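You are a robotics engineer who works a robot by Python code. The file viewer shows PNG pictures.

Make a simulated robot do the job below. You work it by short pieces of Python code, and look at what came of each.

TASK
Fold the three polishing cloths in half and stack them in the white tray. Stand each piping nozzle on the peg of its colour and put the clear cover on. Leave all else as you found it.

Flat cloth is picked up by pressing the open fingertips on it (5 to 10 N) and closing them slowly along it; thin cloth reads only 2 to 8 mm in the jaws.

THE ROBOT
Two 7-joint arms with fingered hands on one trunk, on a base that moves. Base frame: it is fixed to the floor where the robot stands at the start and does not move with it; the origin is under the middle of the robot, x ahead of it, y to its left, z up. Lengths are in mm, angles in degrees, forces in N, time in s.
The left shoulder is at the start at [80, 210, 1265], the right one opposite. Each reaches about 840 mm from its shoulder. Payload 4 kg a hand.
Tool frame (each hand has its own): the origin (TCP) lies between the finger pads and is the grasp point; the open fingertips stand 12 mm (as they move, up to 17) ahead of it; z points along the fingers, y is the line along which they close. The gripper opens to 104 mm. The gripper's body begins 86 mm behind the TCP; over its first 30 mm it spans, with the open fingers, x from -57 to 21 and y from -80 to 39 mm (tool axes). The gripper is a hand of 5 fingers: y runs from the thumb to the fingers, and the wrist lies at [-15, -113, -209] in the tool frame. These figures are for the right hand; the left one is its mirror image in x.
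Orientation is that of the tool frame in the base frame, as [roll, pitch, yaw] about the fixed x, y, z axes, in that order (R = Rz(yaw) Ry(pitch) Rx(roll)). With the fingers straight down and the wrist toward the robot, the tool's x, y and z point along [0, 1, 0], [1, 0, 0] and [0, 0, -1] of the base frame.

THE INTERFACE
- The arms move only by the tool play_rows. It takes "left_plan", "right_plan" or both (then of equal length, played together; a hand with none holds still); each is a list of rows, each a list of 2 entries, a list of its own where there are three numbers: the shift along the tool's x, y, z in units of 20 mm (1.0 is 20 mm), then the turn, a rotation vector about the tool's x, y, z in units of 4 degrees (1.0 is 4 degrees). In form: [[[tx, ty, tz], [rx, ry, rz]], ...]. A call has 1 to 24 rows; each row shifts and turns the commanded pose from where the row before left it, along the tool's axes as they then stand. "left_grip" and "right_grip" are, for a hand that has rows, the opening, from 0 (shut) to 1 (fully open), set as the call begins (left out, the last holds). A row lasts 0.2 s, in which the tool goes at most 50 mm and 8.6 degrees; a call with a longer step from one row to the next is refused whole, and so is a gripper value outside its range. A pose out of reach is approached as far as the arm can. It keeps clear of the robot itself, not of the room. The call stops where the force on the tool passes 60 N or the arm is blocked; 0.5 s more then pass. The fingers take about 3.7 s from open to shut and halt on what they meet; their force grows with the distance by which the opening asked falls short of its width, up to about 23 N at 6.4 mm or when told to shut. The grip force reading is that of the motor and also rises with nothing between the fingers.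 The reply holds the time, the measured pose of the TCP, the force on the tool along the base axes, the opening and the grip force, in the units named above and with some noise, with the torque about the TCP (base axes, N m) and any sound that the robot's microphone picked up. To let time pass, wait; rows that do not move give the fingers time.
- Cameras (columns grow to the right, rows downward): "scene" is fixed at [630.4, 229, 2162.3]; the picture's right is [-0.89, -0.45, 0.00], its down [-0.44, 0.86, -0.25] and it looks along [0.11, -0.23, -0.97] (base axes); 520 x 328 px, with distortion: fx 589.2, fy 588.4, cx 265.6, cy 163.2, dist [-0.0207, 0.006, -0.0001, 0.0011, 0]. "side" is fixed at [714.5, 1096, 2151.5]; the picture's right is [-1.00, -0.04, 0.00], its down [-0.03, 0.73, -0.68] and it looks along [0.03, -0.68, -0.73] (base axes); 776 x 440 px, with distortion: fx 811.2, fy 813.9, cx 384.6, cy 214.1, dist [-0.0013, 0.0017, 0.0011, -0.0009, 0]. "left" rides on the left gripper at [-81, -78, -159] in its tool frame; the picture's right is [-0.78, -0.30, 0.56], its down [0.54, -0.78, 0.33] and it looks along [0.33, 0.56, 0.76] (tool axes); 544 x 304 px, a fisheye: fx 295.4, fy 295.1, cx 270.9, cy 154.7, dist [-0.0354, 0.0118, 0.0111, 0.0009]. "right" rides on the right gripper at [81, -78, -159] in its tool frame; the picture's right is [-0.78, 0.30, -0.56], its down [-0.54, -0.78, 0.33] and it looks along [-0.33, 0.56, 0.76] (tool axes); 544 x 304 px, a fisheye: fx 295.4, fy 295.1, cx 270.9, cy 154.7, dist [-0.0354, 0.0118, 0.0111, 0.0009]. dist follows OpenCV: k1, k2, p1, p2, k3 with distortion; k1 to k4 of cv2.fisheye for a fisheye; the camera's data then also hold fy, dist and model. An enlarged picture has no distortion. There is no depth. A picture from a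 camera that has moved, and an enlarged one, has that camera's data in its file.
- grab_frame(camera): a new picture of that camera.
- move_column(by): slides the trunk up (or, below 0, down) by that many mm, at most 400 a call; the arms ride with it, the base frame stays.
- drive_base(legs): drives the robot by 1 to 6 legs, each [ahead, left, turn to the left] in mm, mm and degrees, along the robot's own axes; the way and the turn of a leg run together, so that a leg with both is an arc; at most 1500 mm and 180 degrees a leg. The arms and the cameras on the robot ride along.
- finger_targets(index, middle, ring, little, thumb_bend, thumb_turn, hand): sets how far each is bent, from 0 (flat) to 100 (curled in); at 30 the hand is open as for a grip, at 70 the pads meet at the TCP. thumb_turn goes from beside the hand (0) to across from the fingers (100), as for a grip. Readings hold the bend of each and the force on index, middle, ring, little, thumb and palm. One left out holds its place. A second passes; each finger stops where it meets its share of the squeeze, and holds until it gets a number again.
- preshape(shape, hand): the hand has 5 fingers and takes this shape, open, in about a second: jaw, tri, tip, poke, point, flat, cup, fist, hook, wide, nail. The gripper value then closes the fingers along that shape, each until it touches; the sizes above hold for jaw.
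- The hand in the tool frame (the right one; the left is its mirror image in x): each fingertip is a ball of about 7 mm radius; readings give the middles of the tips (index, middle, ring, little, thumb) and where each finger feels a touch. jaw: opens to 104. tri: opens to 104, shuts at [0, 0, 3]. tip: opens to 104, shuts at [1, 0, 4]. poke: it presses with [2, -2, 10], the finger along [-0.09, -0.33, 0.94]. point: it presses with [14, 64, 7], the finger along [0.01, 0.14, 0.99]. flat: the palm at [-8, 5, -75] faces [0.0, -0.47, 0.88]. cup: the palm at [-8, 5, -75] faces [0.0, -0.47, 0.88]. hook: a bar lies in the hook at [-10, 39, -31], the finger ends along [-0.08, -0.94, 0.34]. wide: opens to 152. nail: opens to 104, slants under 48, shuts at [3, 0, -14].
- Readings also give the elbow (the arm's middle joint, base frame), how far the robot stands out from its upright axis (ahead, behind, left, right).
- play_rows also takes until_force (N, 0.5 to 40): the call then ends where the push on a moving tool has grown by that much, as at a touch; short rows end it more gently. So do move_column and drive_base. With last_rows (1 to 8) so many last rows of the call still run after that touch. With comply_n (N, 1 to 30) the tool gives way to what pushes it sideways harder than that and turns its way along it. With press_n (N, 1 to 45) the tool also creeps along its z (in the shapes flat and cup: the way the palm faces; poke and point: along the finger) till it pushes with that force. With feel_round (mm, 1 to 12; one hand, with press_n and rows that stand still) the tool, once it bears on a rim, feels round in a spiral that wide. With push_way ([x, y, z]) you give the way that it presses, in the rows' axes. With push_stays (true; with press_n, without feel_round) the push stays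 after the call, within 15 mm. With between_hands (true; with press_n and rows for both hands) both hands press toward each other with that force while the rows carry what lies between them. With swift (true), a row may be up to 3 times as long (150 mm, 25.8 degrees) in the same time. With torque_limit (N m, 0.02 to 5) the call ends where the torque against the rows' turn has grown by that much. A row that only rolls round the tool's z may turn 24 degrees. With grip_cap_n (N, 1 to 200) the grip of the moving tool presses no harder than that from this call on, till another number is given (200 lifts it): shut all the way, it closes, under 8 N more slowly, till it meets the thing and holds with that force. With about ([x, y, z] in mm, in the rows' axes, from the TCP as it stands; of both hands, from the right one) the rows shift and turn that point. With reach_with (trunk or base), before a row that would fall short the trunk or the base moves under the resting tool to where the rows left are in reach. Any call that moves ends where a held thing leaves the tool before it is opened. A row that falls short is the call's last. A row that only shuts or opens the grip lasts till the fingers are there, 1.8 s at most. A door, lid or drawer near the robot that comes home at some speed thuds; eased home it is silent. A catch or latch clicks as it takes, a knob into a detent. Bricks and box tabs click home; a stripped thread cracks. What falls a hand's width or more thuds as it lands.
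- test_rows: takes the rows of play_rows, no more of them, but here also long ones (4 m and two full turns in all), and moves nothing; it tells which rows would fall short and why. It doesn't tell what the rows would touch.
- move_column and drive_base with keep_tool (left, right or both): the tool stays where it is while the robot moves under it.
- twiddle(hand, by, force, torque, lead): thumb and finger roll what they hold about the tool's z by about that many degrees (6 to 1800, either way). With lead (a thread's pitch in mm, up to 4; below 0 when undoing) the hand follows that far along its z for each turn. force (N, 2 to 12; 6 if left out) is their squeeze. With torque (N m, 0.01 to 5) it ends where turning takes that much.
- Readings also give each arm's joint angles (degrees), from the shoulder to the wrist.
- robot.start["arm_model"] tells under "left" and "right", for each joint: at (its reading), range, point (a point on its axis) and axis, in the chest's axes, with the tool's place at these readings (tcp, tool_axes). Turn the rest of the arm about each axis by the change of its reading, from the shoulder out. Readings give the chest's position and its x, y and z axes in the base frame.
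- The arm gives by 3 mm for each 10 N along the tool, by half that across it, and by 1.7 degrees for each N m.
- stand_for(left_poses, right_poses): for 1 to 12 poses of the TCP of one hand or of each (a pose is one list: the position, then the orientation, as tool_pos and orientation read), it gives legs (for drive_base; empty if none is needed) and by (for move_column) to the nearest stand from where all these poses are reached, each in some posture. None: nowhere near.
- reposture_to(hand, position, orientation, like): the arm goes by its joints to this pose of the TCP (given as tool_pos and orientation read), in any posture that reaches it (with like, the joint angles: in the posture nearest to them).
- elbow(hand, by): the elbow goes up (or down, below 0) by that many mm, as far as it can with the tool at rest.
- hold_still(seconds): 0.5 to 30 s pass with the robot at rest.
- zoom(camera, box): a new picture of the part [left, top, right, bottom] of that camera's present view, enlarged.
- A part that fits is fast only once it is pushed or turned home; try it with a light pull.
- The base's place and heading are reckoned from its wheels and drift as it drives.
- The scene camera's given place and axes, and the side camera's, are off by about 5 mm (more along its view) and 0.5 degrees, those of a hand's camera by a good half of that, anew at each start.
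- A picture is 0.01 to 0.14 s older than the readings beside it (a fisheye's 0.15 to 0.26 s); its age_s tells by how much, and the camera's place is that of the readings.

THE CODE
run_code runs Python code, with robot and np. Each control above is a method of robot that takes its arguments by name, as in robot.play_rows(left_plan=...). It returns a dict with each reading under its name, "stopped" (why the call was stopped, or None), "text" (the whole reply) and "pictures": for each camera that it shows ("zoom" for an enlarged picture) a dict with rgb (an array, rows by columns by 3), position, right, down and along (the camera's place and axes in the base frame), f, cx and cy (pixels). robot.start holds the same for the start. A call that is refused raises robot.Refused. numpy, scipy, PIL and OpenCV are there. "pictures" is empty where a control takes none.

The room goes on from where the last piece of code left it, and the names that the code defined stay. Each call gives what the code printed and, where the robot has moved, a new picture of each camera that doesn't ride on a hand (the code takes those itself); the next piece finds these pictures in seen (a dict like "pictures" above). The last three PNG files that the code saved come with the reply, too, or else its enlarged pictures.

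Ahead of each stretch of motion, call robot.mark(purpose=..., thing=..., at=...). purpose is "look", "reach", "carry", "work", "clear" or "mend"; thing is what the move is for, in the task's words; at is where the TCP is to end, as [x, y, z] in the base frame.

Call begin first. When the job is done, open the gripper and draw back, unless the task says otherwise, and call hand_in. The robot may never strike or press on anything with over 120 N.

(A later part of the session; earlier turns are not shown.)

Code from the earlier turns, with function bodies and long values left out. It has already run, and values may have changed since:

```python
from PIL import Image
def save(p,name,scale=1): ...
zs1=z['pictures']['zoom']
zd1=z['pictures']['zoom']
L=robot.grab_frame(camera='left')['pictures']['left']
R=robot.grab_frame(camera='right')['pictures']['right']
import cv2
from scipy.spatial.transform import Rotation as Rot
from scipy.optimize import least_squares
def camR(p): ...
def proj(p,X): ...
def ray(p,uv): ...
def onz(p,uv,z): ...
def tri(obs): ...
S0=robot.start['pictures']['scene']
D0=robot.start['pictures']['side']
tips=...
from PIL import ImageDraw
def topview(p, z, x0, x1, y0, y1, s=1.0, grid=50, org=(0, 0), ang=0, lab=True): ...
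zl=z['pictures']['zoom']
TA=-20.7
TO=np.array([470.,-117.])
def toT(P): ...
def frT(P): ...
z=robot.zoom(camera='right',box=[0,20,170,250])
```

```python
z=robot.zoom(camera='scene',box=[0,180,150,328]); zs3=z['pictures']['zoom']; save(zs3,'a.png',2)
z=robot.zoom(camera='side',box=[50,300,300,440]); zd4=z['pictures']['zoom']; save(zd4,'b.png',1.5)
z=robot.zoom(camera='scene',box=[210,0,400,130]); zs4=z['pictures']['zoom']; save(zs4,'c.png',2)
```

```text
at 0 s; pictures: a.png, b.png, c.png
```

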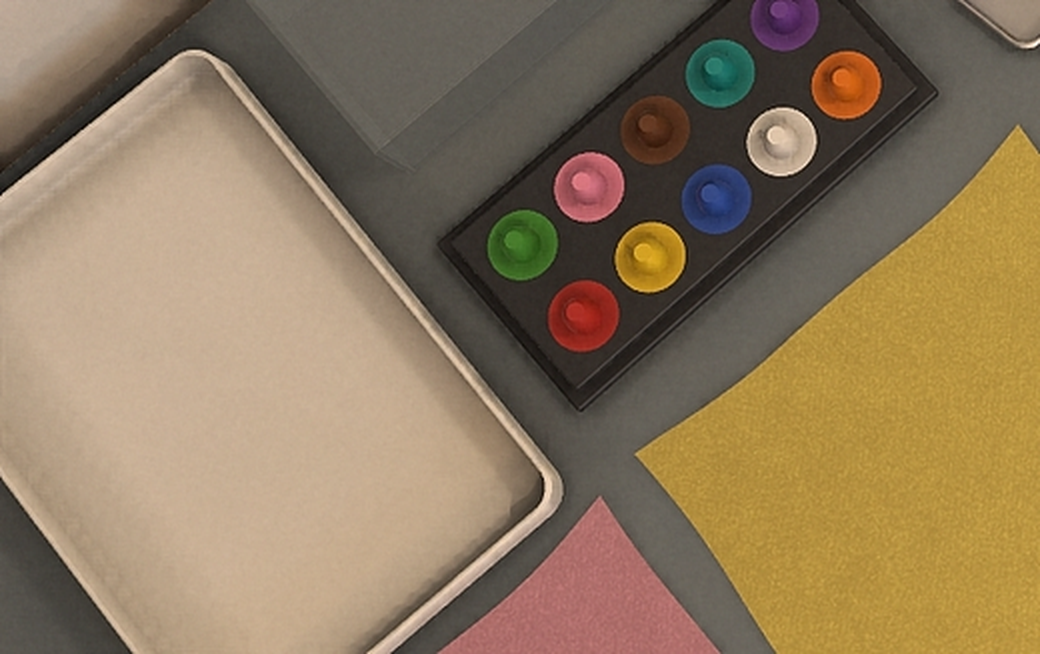

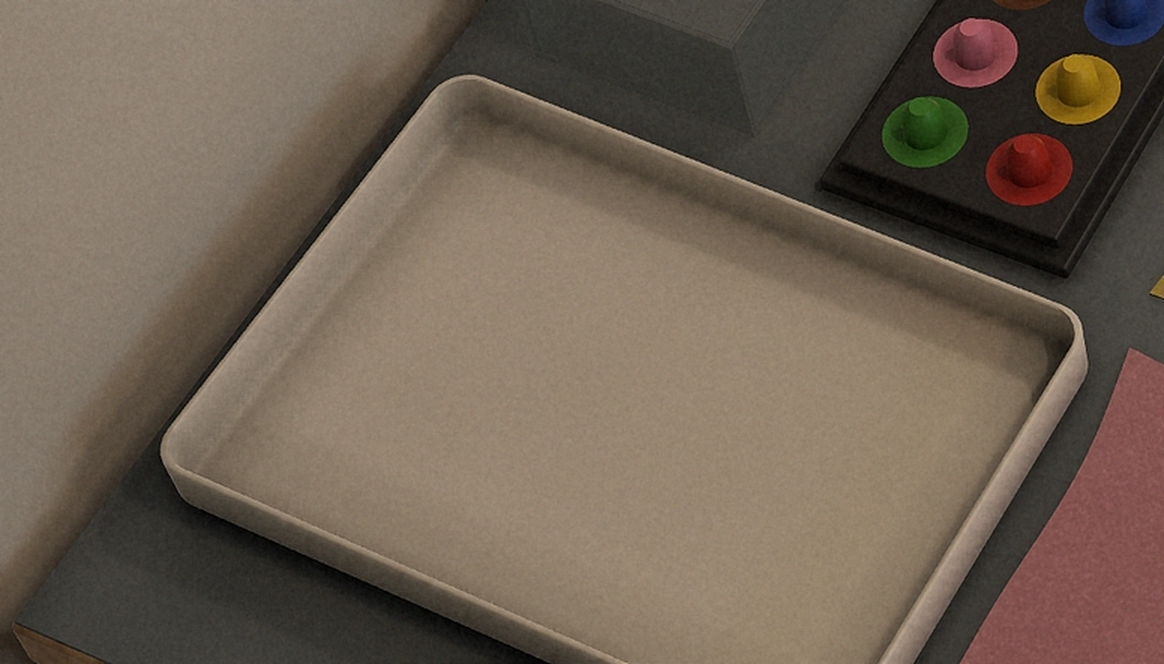

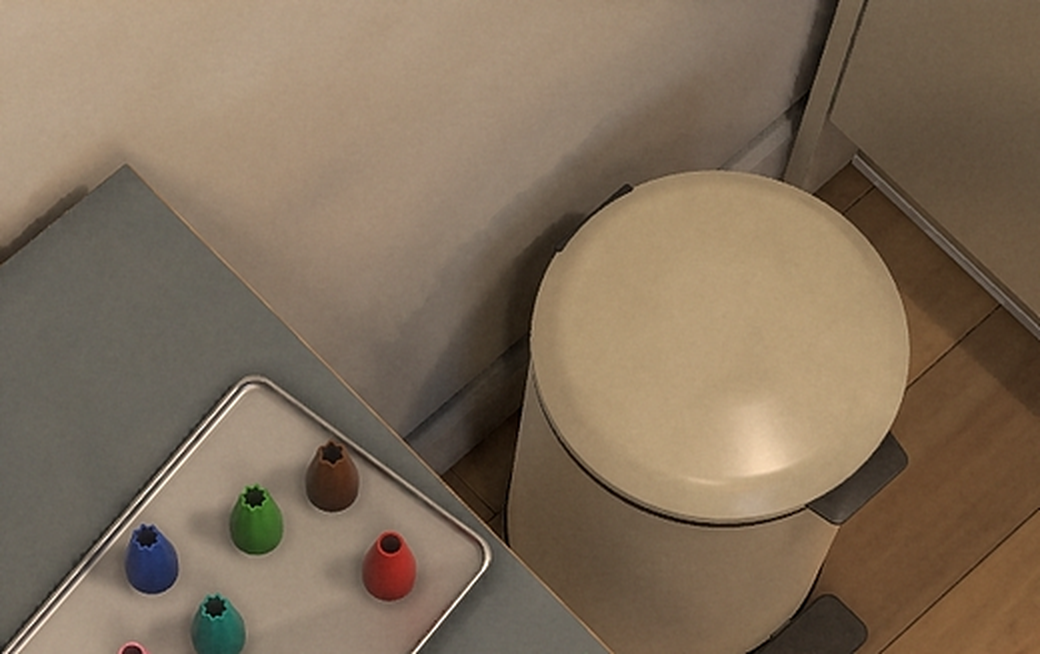

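```python
print('skirting floor',toT(onz(zs4,np.array([(445,472),(520,410)])/2,0)))
def zoomat(cam,P,half):
    base=robot.grab_frame(camera=cam)['pictures'][cam]; uv=proj(base,P)[0]
    H,W=base['rgb'].shape[:2]; hw=half; hh=half*H/W if base.get('model')!='fisheye' else half
    box=[uv[0]-hw,uv[1]-hh,uv[0]+hw,uv[1]+hh]
    box=[int(max(0,box[0])),int(max(0,box[1])),int(min(W,box[2])),int(min(H,box[3]))]
    return robot.zoom(camera=cam,box=box)['pictures']['zoom']
# corner candidates
pts={'gNR':(487,-110,863),'gNL':(578,118,863),'gFL':(806,28,863),'gFR':(718,-200,863),'yNR':(584,146,863),'yFR':(815,52,863),'yFL':(906,284,863),'pFR':(912,310,863),'tNR':(470,-117,863),'tFR':(1024,-323,863)}
CZ={}
tiles=[]
for cam in ['scene','side','left','right']:
    base=robot.grab_frame(camera=cam)['pictures'][cam]; H,W=base['rgb'].shape[:2]
    row=[]
    for k,P in pts.items():
        uv=proj(base,P)[0]
        if 2<uv[0]<W-2 and 2<uv[1]<H-2:
            zz=zoomat(cam,P,44 if cam!='side' else 60); CZ[cam,k]=zz
            t=topview(zz,863,P[0]-25,P[0]+25,P[1]-25,P[1]+25,s=3,grid=0)
        else: t=np.zeros((150,150,3),np.uint8)
        row.append(t[:150,:150])
    tiles.append(np.hstack(row))
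save(np.vstack(tiles),'a.png')
```

```text
skirting floor [[ 589.5 -259.6    0. ]
 [ 587.9 -338.4    0. ]]
at 0 s; pictures: a.png
```

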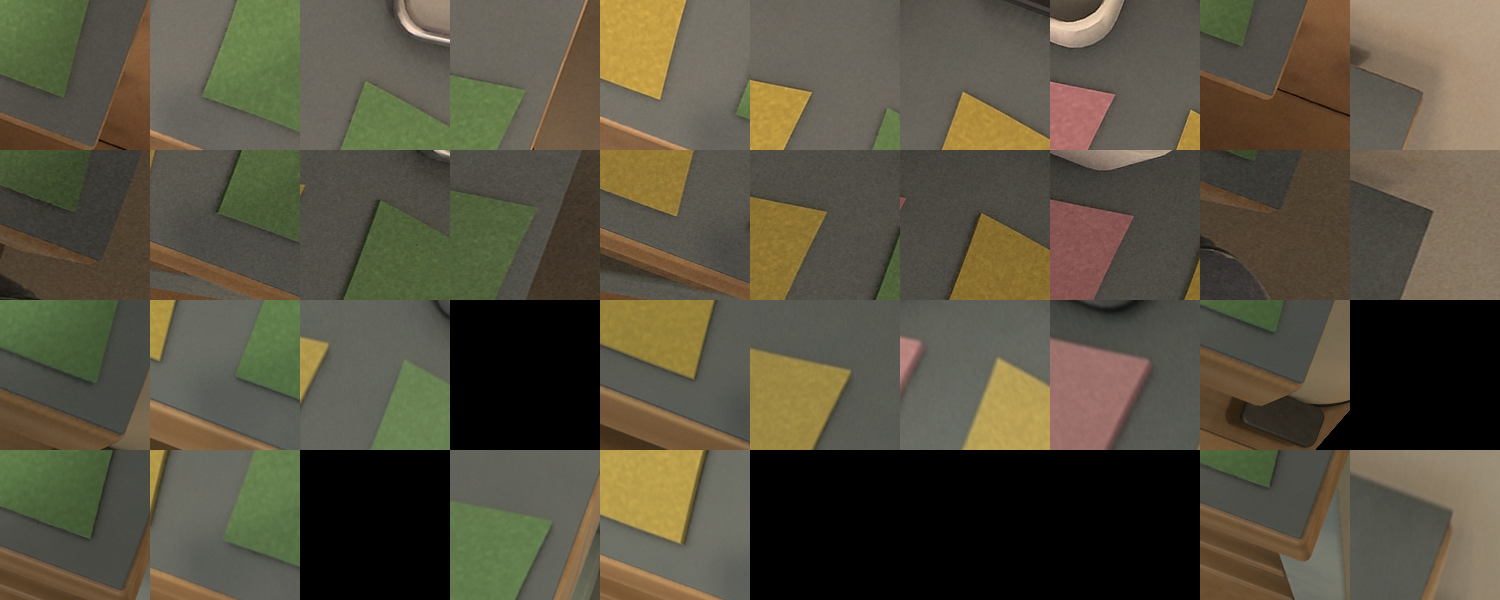

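```python
raw={'scene':{'gNR':(64,96),'gNL':(54,96),'gFL':(65,82),'gFR':(74,90),'yNR':(60,99),'yFR':(61,92),'yFL':(63,92),'pFR':(65,95),'tFR':(73,92)},
'side':{'gNR':(77,62),'gNL':(68,62),'gFL':(80,50),'gFR':(87,58),'yNR':(77,66),'yFR':(76,62),'yFL':(81,63),'pFR':(83,66),'tFR':(83,61)},
'left':{'gNR':(96,83),'gNL':(86,77),'gFL':(105,61),'yNR':(94,79),'yFR':(101,70),'yFL':(98,58),'pFR':(100,60)},
'right':{'gNR':(90,88),'gNL':(75,90),'gFR':(102,71),'yNR':(83,94),'tFR':(101,62)}}
OBS=[]  # (cam, pic, name, uv)
for cam,d in raw.items():
    for k,(c,r) in d.items():
        P=pts[k]; X=(P[0]+25-r/3,P[1]+25-c/3,863); OBS.append((cam,CZ[cam,k],k,proj(CZ[cam,k],X)[0]))
for k,(a,b) in tips.items():
    OBS.append(('scene',zs1,'n_'+k,np.array(a,float))); OBS.append(('side',zd1,'n_'+k,np.array(b,float)))
def corr(p,d):
    q=dict(p); Rm=camR(p)   # d: shift (camera axes), rotvec deg (camera axes)
    q['position']=np.array(p['position'])+d[:3]@Rm
    R2=Rot.from_rotvec(np.radians(d[3:6])).as_matrix().T@Rm
    q['right'],q['down'],q['along']=R2; return q
cams=['scene','side','left','right']
def BA(OBS,zt=None):
    names=sorted({o[2] for o in OBS}); X0=[]
    for n in names:
        X0.append(tri([(o[1],o[3]) for o in OBS if o[2]==n])[0])
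    x0=np.concatenate([np.zeros(24),[863],np.ravel(X0)])
    def f(x):
        r=[]; X=x[25:].reshape(-1,3)
        for cam,p,n,uv in OBS:
            q=corr(p,x[6*cams.index(cam):][:6]); Xn=X[names.index(n)]
            dist=np.linalg.norm(Xn-q['position'])
            r+=list((proj(q,Xn)[0]-uv)/p['f']*dist/0.5)
        for i,c in enumerate(cams):
            s=np.array([4,4,8,.4,.4,.4]) if i<2 else np.array([2,2,3,.25,.25,.25])
            r+=list(x[6*i:6*i+6]/s)
        for i,n in enumerate(names):
            if n[0] in 'gyp' and n[1] in 'NF': r.append((X[i,2]-x[24])/0.3)
            if n=='tFR': r.append((X[i,2]-x[24]+1.5)/1)
        if zt: r.append((x[24]-zt)/0.7)
        return np.array(r)
    s=least_squares(f,x0,loss='soft_l1')
    return {c:s.x[6*i:6*i+6] for i,c in enumerate(cams)},s.x[24],dict(zip(names,s.x[25:].reshape(-1,3))),s
CC,ZC,XP,s=BA(OBS)
np.set_printoptions(precision=2)
print(CC,ZC,s.cost)
for n,X in XP.items(): print(n,X,toT(X)[0])
save(topview(corr(D0,CC['side']),ZC,-30,630,-30,870,s=1.5,org=TO,ang=TA),'a.png')
save(topview(corr(S0,CC['scene']),ZC,-30,630,-30,870,s=1.5,org=TO,ang=TA),'b.png')
```

```text
{'scene': array([ 1.23, -2.34,  1.87,  0.36, -0.  ,  0.15]), 'side': array([ 2.75, -1.78, -3.04,  0.08,  0.12,  0.08]), 'left': array([-1.11,  0.84,  0.5 , -0.26,  0.13, -0.22]), 'right': array([ 0.28, -0.18,  3.33, -0.24, -0.09,  0.44])} 863.1404216567087 8.087136598588442
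gFL [808.1   20.87 863.07] [267.54 248.47 863.07]
gFR [ 716.9  -210.42  863.18] [263.98  -0.12 863.18]
gNL [575.59 115.62 863.12] [ 16.55 254.92 863.12]
gNR [ 483.88 -115.78  863.2 ] [ 12.55   6.05 863.2 ]
n_blue [ 913.79 -156.14  906.66] [428.98 120.26 906.66]
n_brown [ 857.74 -230.95  906.54] [402.99  30.47 906.54]
n_green [ 878.89 -194.14  908.19] [409.76  72.38 908.19]
n_orange [926.39 -37.33 907.36] [398.76 235.85 907.36]
n_pink [ 893.59 -103.44  906.78] [391.45 162.41 906.78]
n_purple [881.98 -22.51 907.14] [351.98 234.02 907.14]
n_red [ 814.39 -202.63  907.51] [352.42  41.63 907.51]
n_teal [ 871.49 -142.28  905.56] [384.51 118.27 905.56]
n_white [ 821.54 -116.47  906.25] [328.66 124.75 906.25]
n_yellow [837.92 -53.1  908.19] [321.58 189.82 908.19]
pFR [910.17 302.77 863.15] [263.38 548.27 863.15]
tFR [1023.07 -334.84  861.85] [594.36  -8.28 861.85]
yFL [905.08 277.51 863.18] [267.55 522.83 863.18]
yFR [813.59  46.19 863.11] [263.72 274.11 863.11]
yNR [580.57 140.99 863.09] [ 12.24 280.42 863.09]
at 0 s; pictures: a.png, b.png
```

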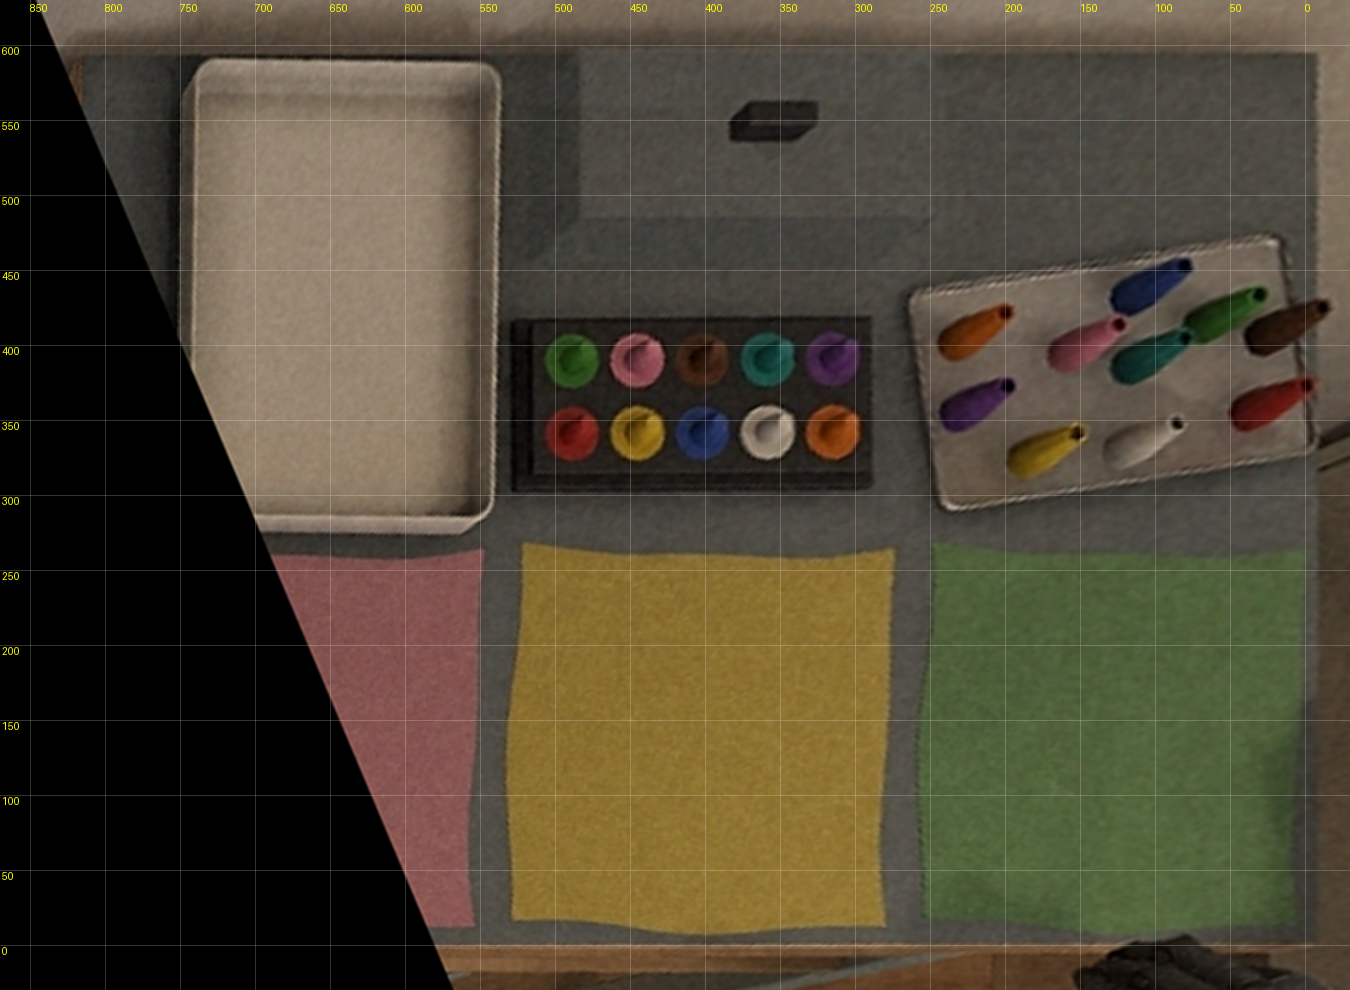

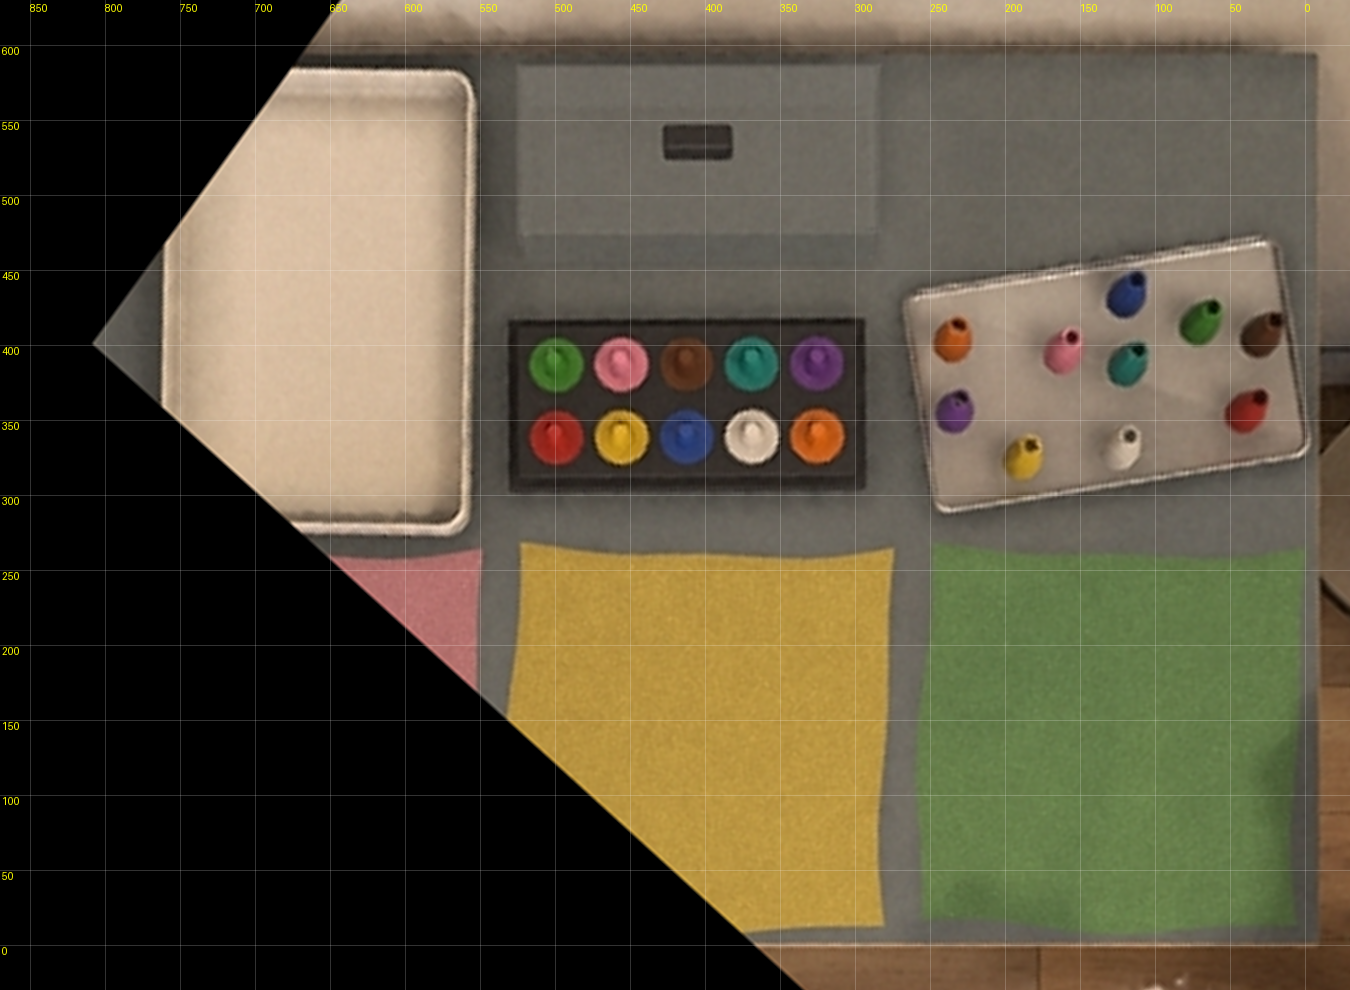

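```python
from scipy.spatial.transform import Slerp
ST={k:v for k,v in robot.start.items()}
LOG=[]
def upd(r,show=True):
    for k,v in r.items():
        if k not in('pictures','text'): ST[k]=v
    LOG.append({k:v for k,v in r.items() if k!='pictures'})
    if show: brief(r)
    return r
def brief(r,hands=('left','right')):
    print('t',r.get('time_s'),'stopped',r.get('stopped'),'base',r.get('robot x, y, heading'),'chest',r.get('chest position'))
    for h in hands:
        if h+'_tool_pos' in r:
            print(' ',h,r[h+'_tool_pos'],r[h+'_orientation'],'F',r[h+'_force'],'w',r[h+'_width'],'g',r[h+'_grasp_force'],'ff',r.get(h+'_finger forces'),'elb',r.get(h+'_elbow'))
def Rof(o): return Rot.from_euler('xyz',o,degrees=True)
def pose(h): return np.array(ST[h+'_tool_pos'],float),Rof(ST[h+'_orientation'])
def ori(yaw,tx=0,ty=0):
    # fingers down, tool y at heading yaw (base frame); then turned about tool y by ty, tool x by tx
    R0=Rot.from_euler('z',yaw,degrees=True)*Rot.from_matrix(np.array([[0,1,0],[1,0,0],[0,0,-1.]]).T)
    return R0*Rot.from_euler('x',tx,degrees=True)*Rot.from_euler('y',ty,degrees=True)
def rows_of(start,poses):
    p,Rr=start; rows=[]
    for q,Q in poses:
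        rows.append([list(map(float,Rr.inv().apply(np.array(q)-p)/20)),list(map(float,np.degrees((Rr.inv()*Q).as_rotvec())/4))]); p,Rr=np.array(q,float),Q
    return rows
def p6(P): return [float(x) for x in P[0]]+[float(x) for x in P[1].as_euler('xyz',degrees=True)]
def T3(u,v,z): return frT([u,v,z])[0]
def test(**kw):
    a={h+'_plan':rows_of(pose(h),kw[h]) for h in kw}
    r=robot.test_rows(**a); print(r['text']); return r
for tl in (0,4,8):
  print('--- tilt',tl)
  gl=(T3(141,231,876),ori(TA,0,-tl)); gr=(T3(137,31,876),ori(TA,0,tl))
  print(gl[1].apply([0,0,-200]),gr[1].apply([0,0,-200]))
  up=np.array([0,0,60.])
  test(left=[(gl[0]+up,gl[1]),gl],right=[(gr[0]+up,gr[1]),gr])
```

```text
--- tilt 0
[  0.   0. 200.] [  0.   0. 200.]
every row is in reach
left fingertips at the last pose, as now bent (base frame): [[735.0, 24.0, 873.0], [742.0, 39.0, 872.0], [749.0, 55.0, 876.0], [751.0, 70.0, 895.0], [627.0, 71.0, 874.0]]
right fingertips at the last pose, as now bent (base frame): [[664.0, -150.0, 874.0], [659.0, -167.0, 873.0], [653.0, -183.0, 877.0], [646.0, -196.0, 896.0], [553.0, -115.0, 875.0]]
--- tilt 4
[  4.93  13.05 199.51] [ -4.93 -13.05 199.51]
every row is in reach
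left fingertips at the last pose, as now bent (base frame): [[735.0, 24.0, 874.0], [741.0, 39.0, 872.0], [749.0, 55.0, 874.0], [751.0, 71.0, 892.0], [627.0, 71.0, 874.0]]
right fingertips at the last pose, as now bent (base frame): [[664.0, -150.0, 874.0], [659.0, -166.0, 872.0], [653.0, -183.0, 875.0], [646.0, -197.0, 893.0], [553.0, -115.0, 875.0]]
--- tilt 8
[  9.84  26.04 198.05] [ -9.84 -26.04 198.05]
every row is in reach
left fingertips at the last pose, as now bent (base frame): [[735.0, 24.0, 874.0], [741.0, 39.0, 871.0], [748.0, 55.0, 873.0], [752.0, 72.0, 889.0], [627.0, 71.0, 874.0]]
right fingertips at the last pose, as now bent (base frame): [[664.0, -150.0, 875.0], [660.0, -166.0, 871.0], [653.0, -182.0, 873.0], [645.0, -198.0, 890.0], [553.0, -115.0, 875.0]]
at 0 s; pictures: scene, side
```

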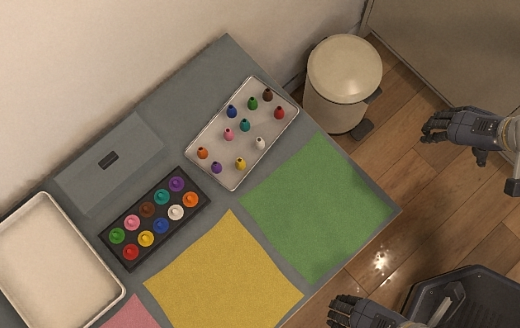

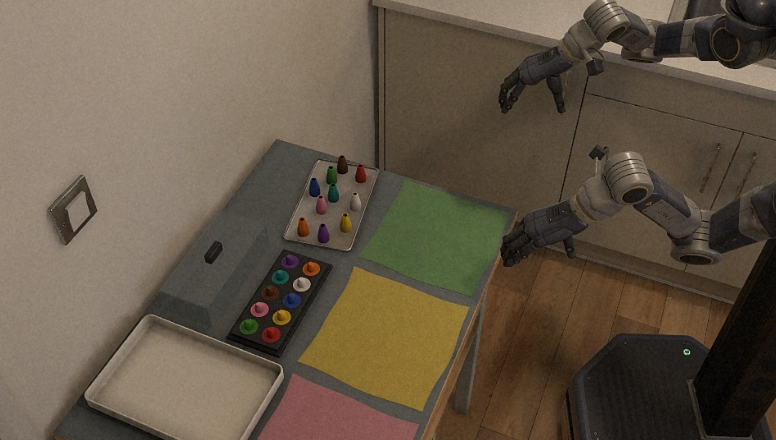

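```python
z=robot.zoom(camera='side',box=[490,135,690,275])['pictures']['zoom']; save(z,'a.png',1.5)
q=corr(z,CC['side']); print(proj(q,L['position'])*1.5, q['f']*1.5/np.linalg.norm(L['position']-q['position']),'px/mm')
z=robot.zoom(camera='scene',box=[410,90,520,205])['pictures']['zoom']; save(z,'b.png',2)
q=corr(z,CC['scene']); print(proj(q,R['position'])*2, q['f']*2/np.linalg.norm(R['position']-q['position']),'px/mm')
z=robot.zoom(camera='side',box=[490,0,690,125])['pictures']['zoom']; save(z,'c.png',1.5)
for sep in (180,160,140,100,40):
    gl=(T3(141,131+sep/2,936),ori(TA)); gr=(T3(137,131-sep/2,936),ori(TA))
    print(sep); test(left=[gl],right=[gr])
```

```text
[[585.2  115.45]] 2.631941685955644 px/mm
[[889.46 531.4 ]] 3.2143181146689925 px/mm
180
every row is in reach
left fingertips at the last pose, as now bent (base frame): [[731.0, 15.0, 934.0], [738.0, 30.0, 933.0], [745.0, 46.0, 937.0], [747.0, 61.0, 956.0], [624.0, 62.0, 935.0]]
right fingertips at the last pose, as now bent (base frame): [[668.0, -141.0, 934.0], [663.0, -157.0, 933.0], [657.0, -173.0, 937.0], [650.0, -187.0, 956.0], [556.0, -105.0, 935.0]]
160
every row is in reach
left fingertips at the last pose, as now bent (base frame): [[727.0, 5.0, 934.0], [734.0, 21.0, 933.0], [741.0, 36.0, 937.0], [744.0, 51.0, 956.0], [620.0, 52.0, 935.0]]
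right fingertips at the last pose, as now bent (base frame): [[671.0, -132.0, 934.0], [666.0, -148.0, 933.0], [660.0, -164.0, 937.0], [653.0, -177.0, 956.0], [560.0, -96.0, 935.0]]
140
every row is in reach
left fingertips at the last pose, as now bent (base frame): [[724.0, -4.0, 934.0], [731.0, 11.0, 933.0], [738.0, 27.0, 937.0], [740.0, 42.0, 956.0], [617.0, 43.0, 934.0]]
right fingertips at the last pose, as now bent (base frame): [[675.0, -122.0, 934.0], [670.0, -139.0, 933.0], [664.0, -155.0, 937.0], [657.0, -168.0, 956.0], [563.0, -87.0, 935.0]]
100
every row is in reach
left fingertips at the last pose, as now bent (base frame): [[717.0, -23.0, 934.0], [724.0, -7.0, 933.0], [731.0, 8.0, 937.0], [733.0, 23.0, 956.0], [610.0, 24.0, 934.0]]
right fingertips at the last pose, as now bent (base frame): [[682.0, -104.0, 934.0], [677.0, -120.0, 933.0], [671.0, -136.0, 937.0], [664.0, -149.0, 956.0], [570.0, -68.0, 935.0]]
40
right hand would fall short: row 1 (row 1: the arm would meet the other arm; short by 9.0 mm and 1.0 degrees; another posture of the arm reaches the last pose; with reach_with the robot looks for a place from which the rows are in reach)
left fingertips at the last pose, as now bent (base frame): [[706.0, -51.0, 934.0], [713.0, -35.0, 933.0], [720.0, -20.0, 937.0], [723.0, -5.0, 956.0], [599.0, -4.0, 935.0]]
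right fingertips at the last pose, as now bent (base frame): [[693.0, -76.0, 934.0], [688.0, -92.0, 933.0], [681.0, -108.0, 937.0], [674.0, -121.0, 956.0], [581.0, -40.0, 934.0]]
at 0 s; pictures: scene, side, a.png, b.png, c.png
```

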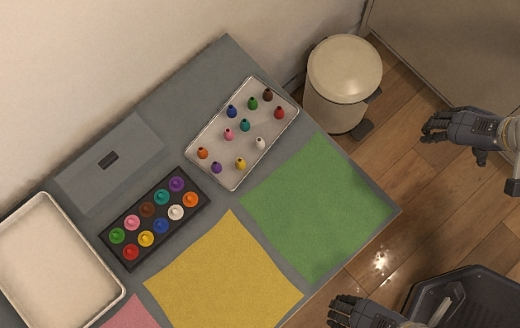

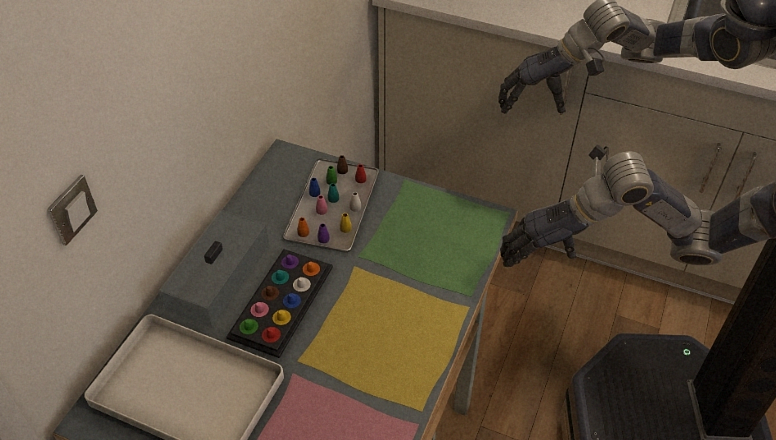

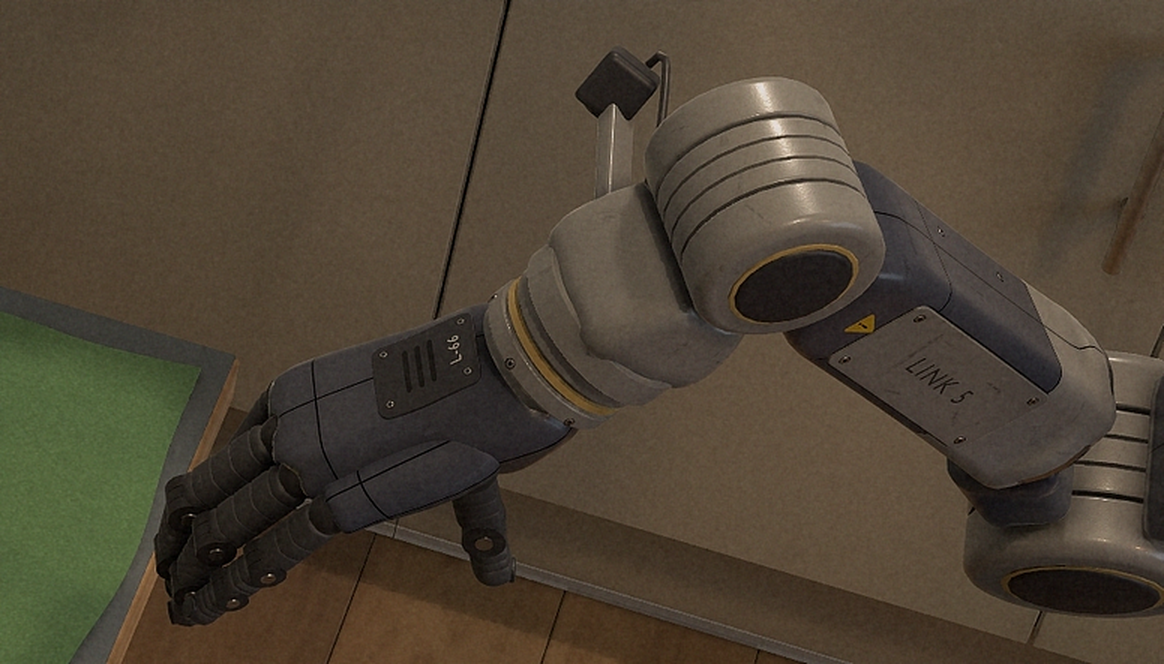

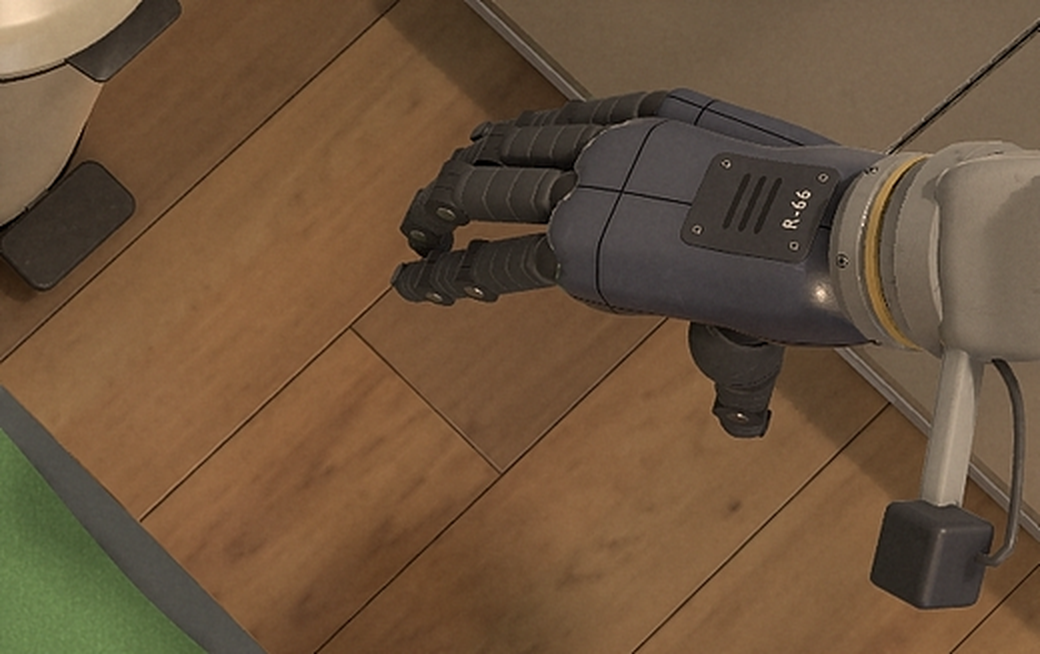

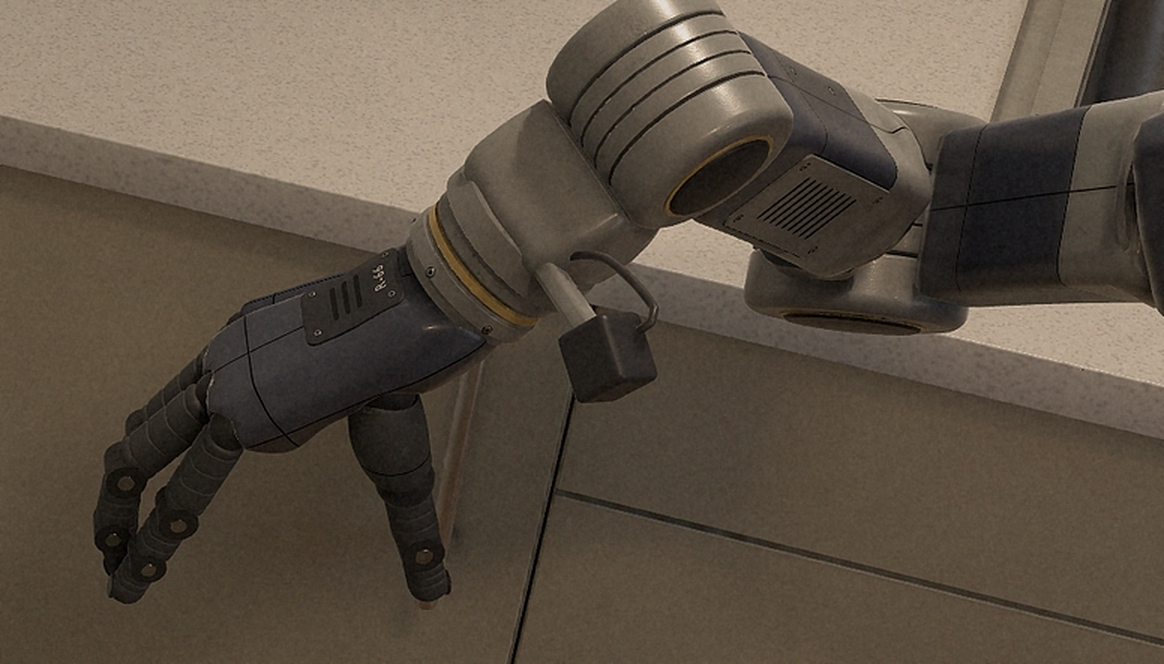

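```python
gl=(T3(141,231,876),ori(TA,0,-4)); gr=(T3(137,31,876),ori(TA,0,4))
def mark(purpose,thing,at): robot.mark(purpose=purpose,thing=thing,at=[float(x) for x in at])
mark('reach','green polishing cloth',gr[0])
r=upd(robot.preshape(shape='tri',hand='right')); print(r['right_fingertips'],r['right_bend'])
```

```text
t 0.9 stopped None base [1.0, -1.7, 0.0] chest [2.7, -1.2, 1265.3]
  left [468.6, 132.3, 1022.5] [-179.9, -0.2, 90.0] F [0.1, -0.3, -0.5] w 103.7 g 0.1 ff [0.0, 0.0, 0.1, 0.0, 0.1, 0.0] elb [164.0, 73.0, 1011.0]
  right [455.2, -226.1, 1064.8] [-179.8, -0.1, 90.1] F [-0.3, 0.5, -0.2] w 102.3 g 0.1 ff [0.0, 0.0, 0.0, 0.1, 0.1, 0.0] elb [192.0, -431.0, 1096.0]
[[7.7, 57.9, 2.8], [-9.1, 59.4, 4.2], [-25.2, -8.2, -49.3], [-35.8, -9.0, -55.8], [0.5, -59.6, 1.8]] [31.0, 30.0, 92.0, 92.0, 30.0, 97.0]
at 1 s; pictures: scene, side
```

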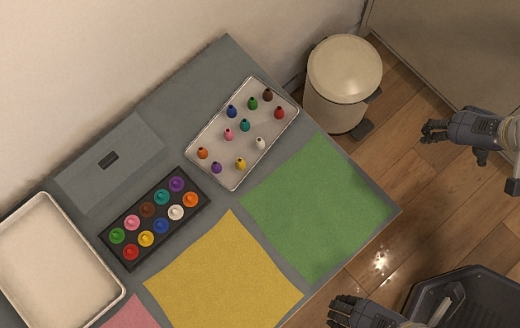

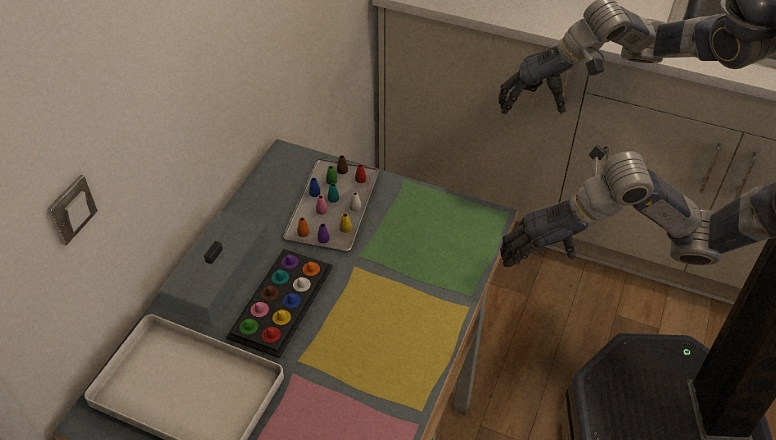

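```python
from scipy.interpolate import PchipInterpolator, CubicSpline
def dense(start,wps,r=30,n=400):
    """polyline through waypoints with rounded corners; orientation spread by path length between waypoints"""
    P=[np.array(start[0],float)]+[np.array(w[0],float) for w in wps]; Q=[start[1]]+[w[1] for w in wps]
    seg=[max(np.linalg.norm(P[i+1]-P[i]),np.degrees((Q[i].inv()*Q[i+1]).magnitude())*5.8,1e-3) for i in range(len(P)-1)]
    return P,Q,seg
def sample(P,Q,knots,s,r):
    P=np.array(P); out=np.stack([np.interp(s,knots,P[:,i]) for i in range(3)],1)
    for i in range(1,len(P)-1):   # quadratic corner blends
        rr=min(r,(knots[i]-knots[i-1])*.5,(knots[i+1]-knots[i])*.5)
        a=np.array([np.interp(knots[i]-rr,knots,P[:,j]) for j in range(3)]); b=np.array([np.interp(knots[i]+rr,knots,P[:,j]) for j in range(3)])
        m=np.abs(s-knots[i])<rr; t=((s[m]-knots[i]+rr)/(2*rr))[:,None]
        out[m]=(1-t)**2*a+2*t*(1-t)*P[i]+t**2*b
    Rs=Slerp(knots,Rot.concatenate(Q))(np.clip(s,knots[0],knots[-1]))
    return [(out[i],Rs[i]) for i in range(len(s))]
def profile(Ltot,v,acc,n=None,vend=0):
    for N in range(1 if n is None else n,200):
        k=np.arange(N); w=np.minimum(np.minimum((k+.7)*acc,(N-k-.3)*acc*.7+vend),v)
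        if w.sum()>=Ltot-1e-6: break
    return np.cumsum(w)/w.sum()*Ltot
CMD={}
def plan(paths,v=36,acc=14,r=30,n=None,starts=None):
    D={h:dense((starts or {}).get(h) or pose(h),w) for h,w in paths.items()}
    seg=np.max([D[h][2] for h in D],0); knots=np.concatenate([[0],np.cumsum(seg)])
    s=profile(knots[-1],v,acc,n)
    return {h:sample(D[h][0],D[h][1],knots,s,r) for h in D}
def go(paths,v=36,acc=14,r=30,n=None,grip=None,still=0,starts=None,show=True,dry=False,**kw):
    pl=plan(paths,v,acc,r,n,starts); N=len(next(iter(pl.values())))
    rows={h:rows_of((starts or {}).get(h) or pose(h),pl[h])+[[[0,0,0],[0,0,0]]]*still for h in pl}; N+=still
    if dry:
        st=max(1,int(np.ceil(N/24)))
        rr={h+'_plan':rows_of(pose(h),pl[h][::-1][::st][::-1]) for h in pl}
        t=robot.test_rows(**rr); print(N,'rows;',t['text'].split('\n')[0] if 'every row' in t['text'] else t['text']); return t
    for i in range(0,N,24):
        a={h+'_plan':rows[h][i:i+24] for h in rows}
        if grip is not None and i==0:
            for h in rows:
                g=grip[h] if isinstance(grip,dict) else grip
                if g is not None: a[h+'_grip']=float(g)
        res=upd(robot.play_rows(**a,**kw),show and (i+24>=N))
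        if res['stopped']: 
            print('STOPPED',res['stopped']); brief(res); break
    extra=[l for l in res['text'].split('\n') if ':' not in l or l.split(':')[0] not in ST]
    if show and extra: print('  |',' | '.join(extra))
    return res
def up(P,dz): return (P[0]+np.array([0,0,dz]),P[1])
def snap(h): return robot.grab_frame(camera=h)['pictures'][h]
r=upd(robot.preshape(shape='tri',hand='left'),False)
r=go({'left':[up(gl,45)],'right':[up(gr,45)]},grip=0.55)
for h in('left','right'): print(r[h+'_fingertips'],r[h+'_bend'],r[h+'_joint angles'])
L1=snap('left');R1=snap('right'); save(np.vstack([L1['rgb'],R1['rgb']]),'c.png',2)
```

```text
t 4.9 stopped None base [1.0, -1.7, 0.0] chest [4.2, -0.8, 1265.8]
  left [683.3, 49.8, 921.4] [-179.9, 4.0, 69.4] F [1.1, 0.6, 1.5] w 57.8 g 0.0 ff [0.0, 0.0, 0.0, 0.1, 0.0, 0.1] elb [288.0, 86.0, 1088.0]
  right [609.0, -135.2, 921.3] [179.9, -3.9, 69.3] F [0.9, 0.1, 0.3] w 56.7 g 0.0 ff [0.1, 0.0, 0.0, 0.0, 0.0, 0.0] elb [280.0, -331.0, 1076.0]
[[-9.3, 35.7, 4.1], [8.7, 36.0, 4.4], [25.5, -7.1, -55.6], [36.5, -7.7, -62.1], [0.0, -36.9, 2.8]] [48.0, 48.0, 95.0, 96.0, 48.0, 100.0] [-27.5, 56.4, 43.6, 48.9, -15.6, -63.1, -27.1]
[[9.4, 35.9, 3.7], [-8.7, 35.8, 4.3], [-25.3, -7.2, -55.5], [-36.2, -7.8, -62.0], [0.8, -35.3, 2.3]] [48.0, 48.0, 95.0, 96.0, 48.0, 100.0] [26.5, 52.1, -70.3, 78.5, 16.9, -77.8, 65.3]
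at 5 s; pictures: scene, side, c.png
```

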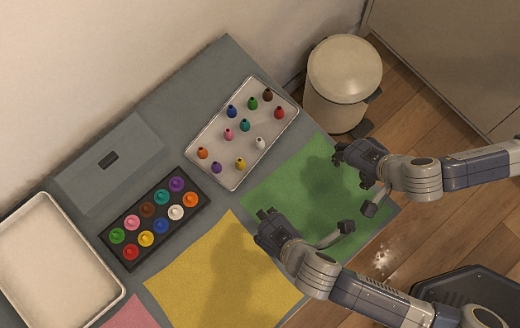

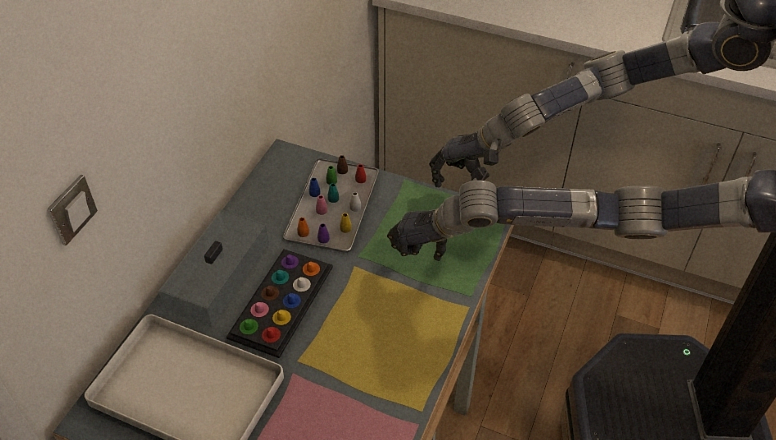

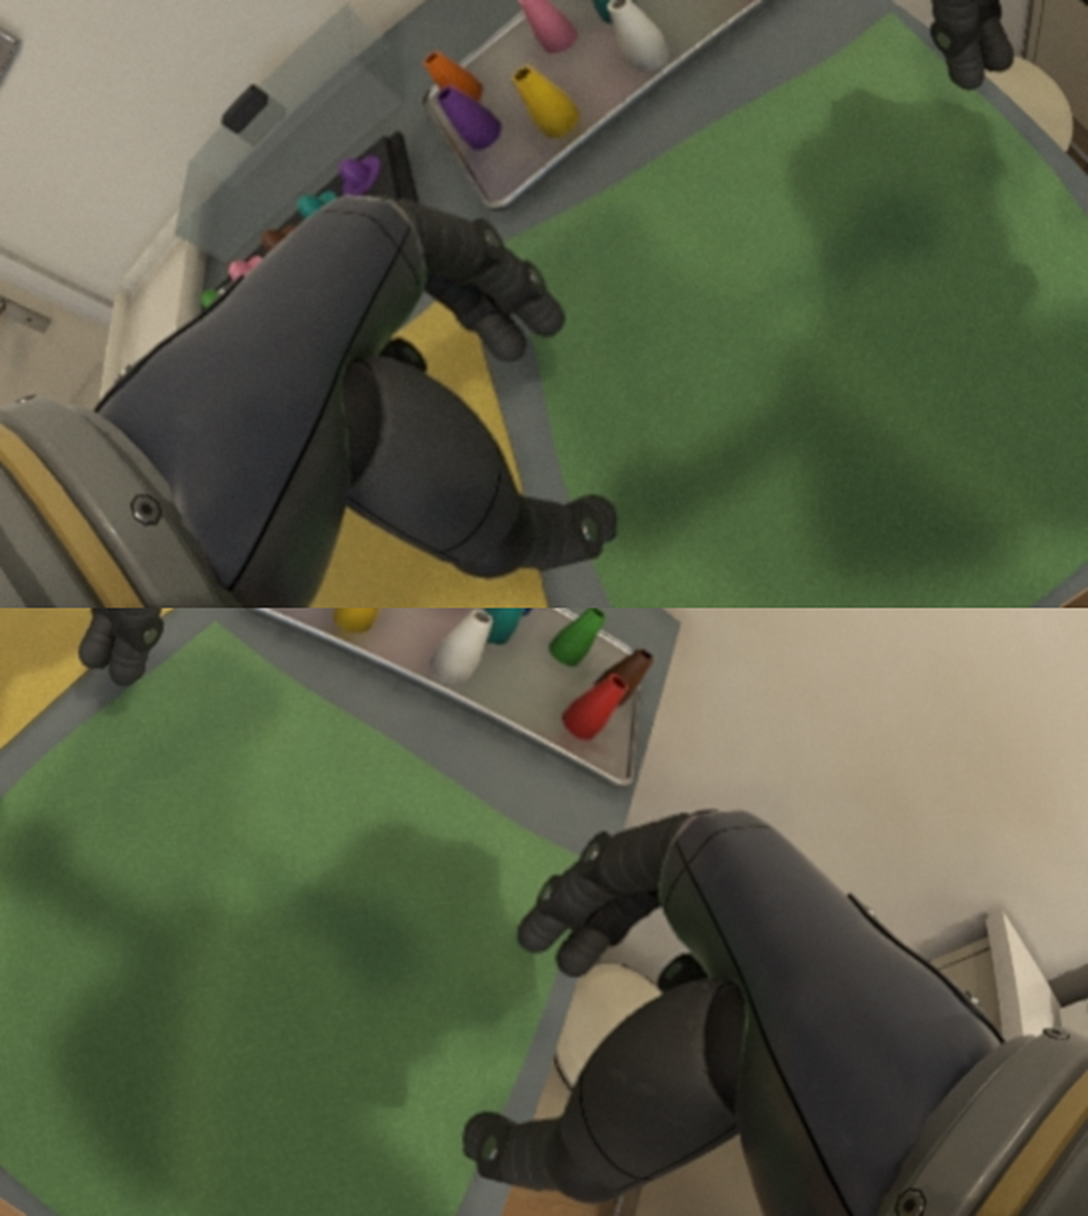

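```python
def tilesfor(items,half=15,s=5,zh=44,cols=8):
    out=[];info=[]
    for cam,name,P in items:
        zz=zoomat(cam,P,zh); q=corr(zz,CC[cam])
        t=topview(q,P[2],P[0]-half,P[0]+half,P[1]-half,P[1]+half,s=s,grid=0)[:2*half*s,:2*half*s].copy()
        im=Image.fromarray(t); d=ImageDraw.Draw(im); c=half*s
        d.line([(c-4,c),(c+4,c)],fill=(0,255,255)); d.line([(c,c-4),(c,c+4)],fill=(0,255,255)); d.text((2,2),cam+' '+name,fill=(255,255,255))
        out.append(np.array(im)); info.append((cam,name,np.array(P),zz,q,half,s))
    while len(out)%cols: out.append(np.zeros_like(out[0]))
    return np.vstack([np.hstack(out[i:i+cols]) for i in range(0,len(out),cols)]),info
items=[('left',k,XP[k]) for k in('gFR','n_orange','n_purple','n_yellow','n_white')]+[('right',k,XP[k]) for k in('gFL','n_white','n_red','n_green','n_brown')]
im,info=tilesfor(items,half=20,cols=5); save(im,'a.png')
```

```text
at 5 s; pictures: a.png
```

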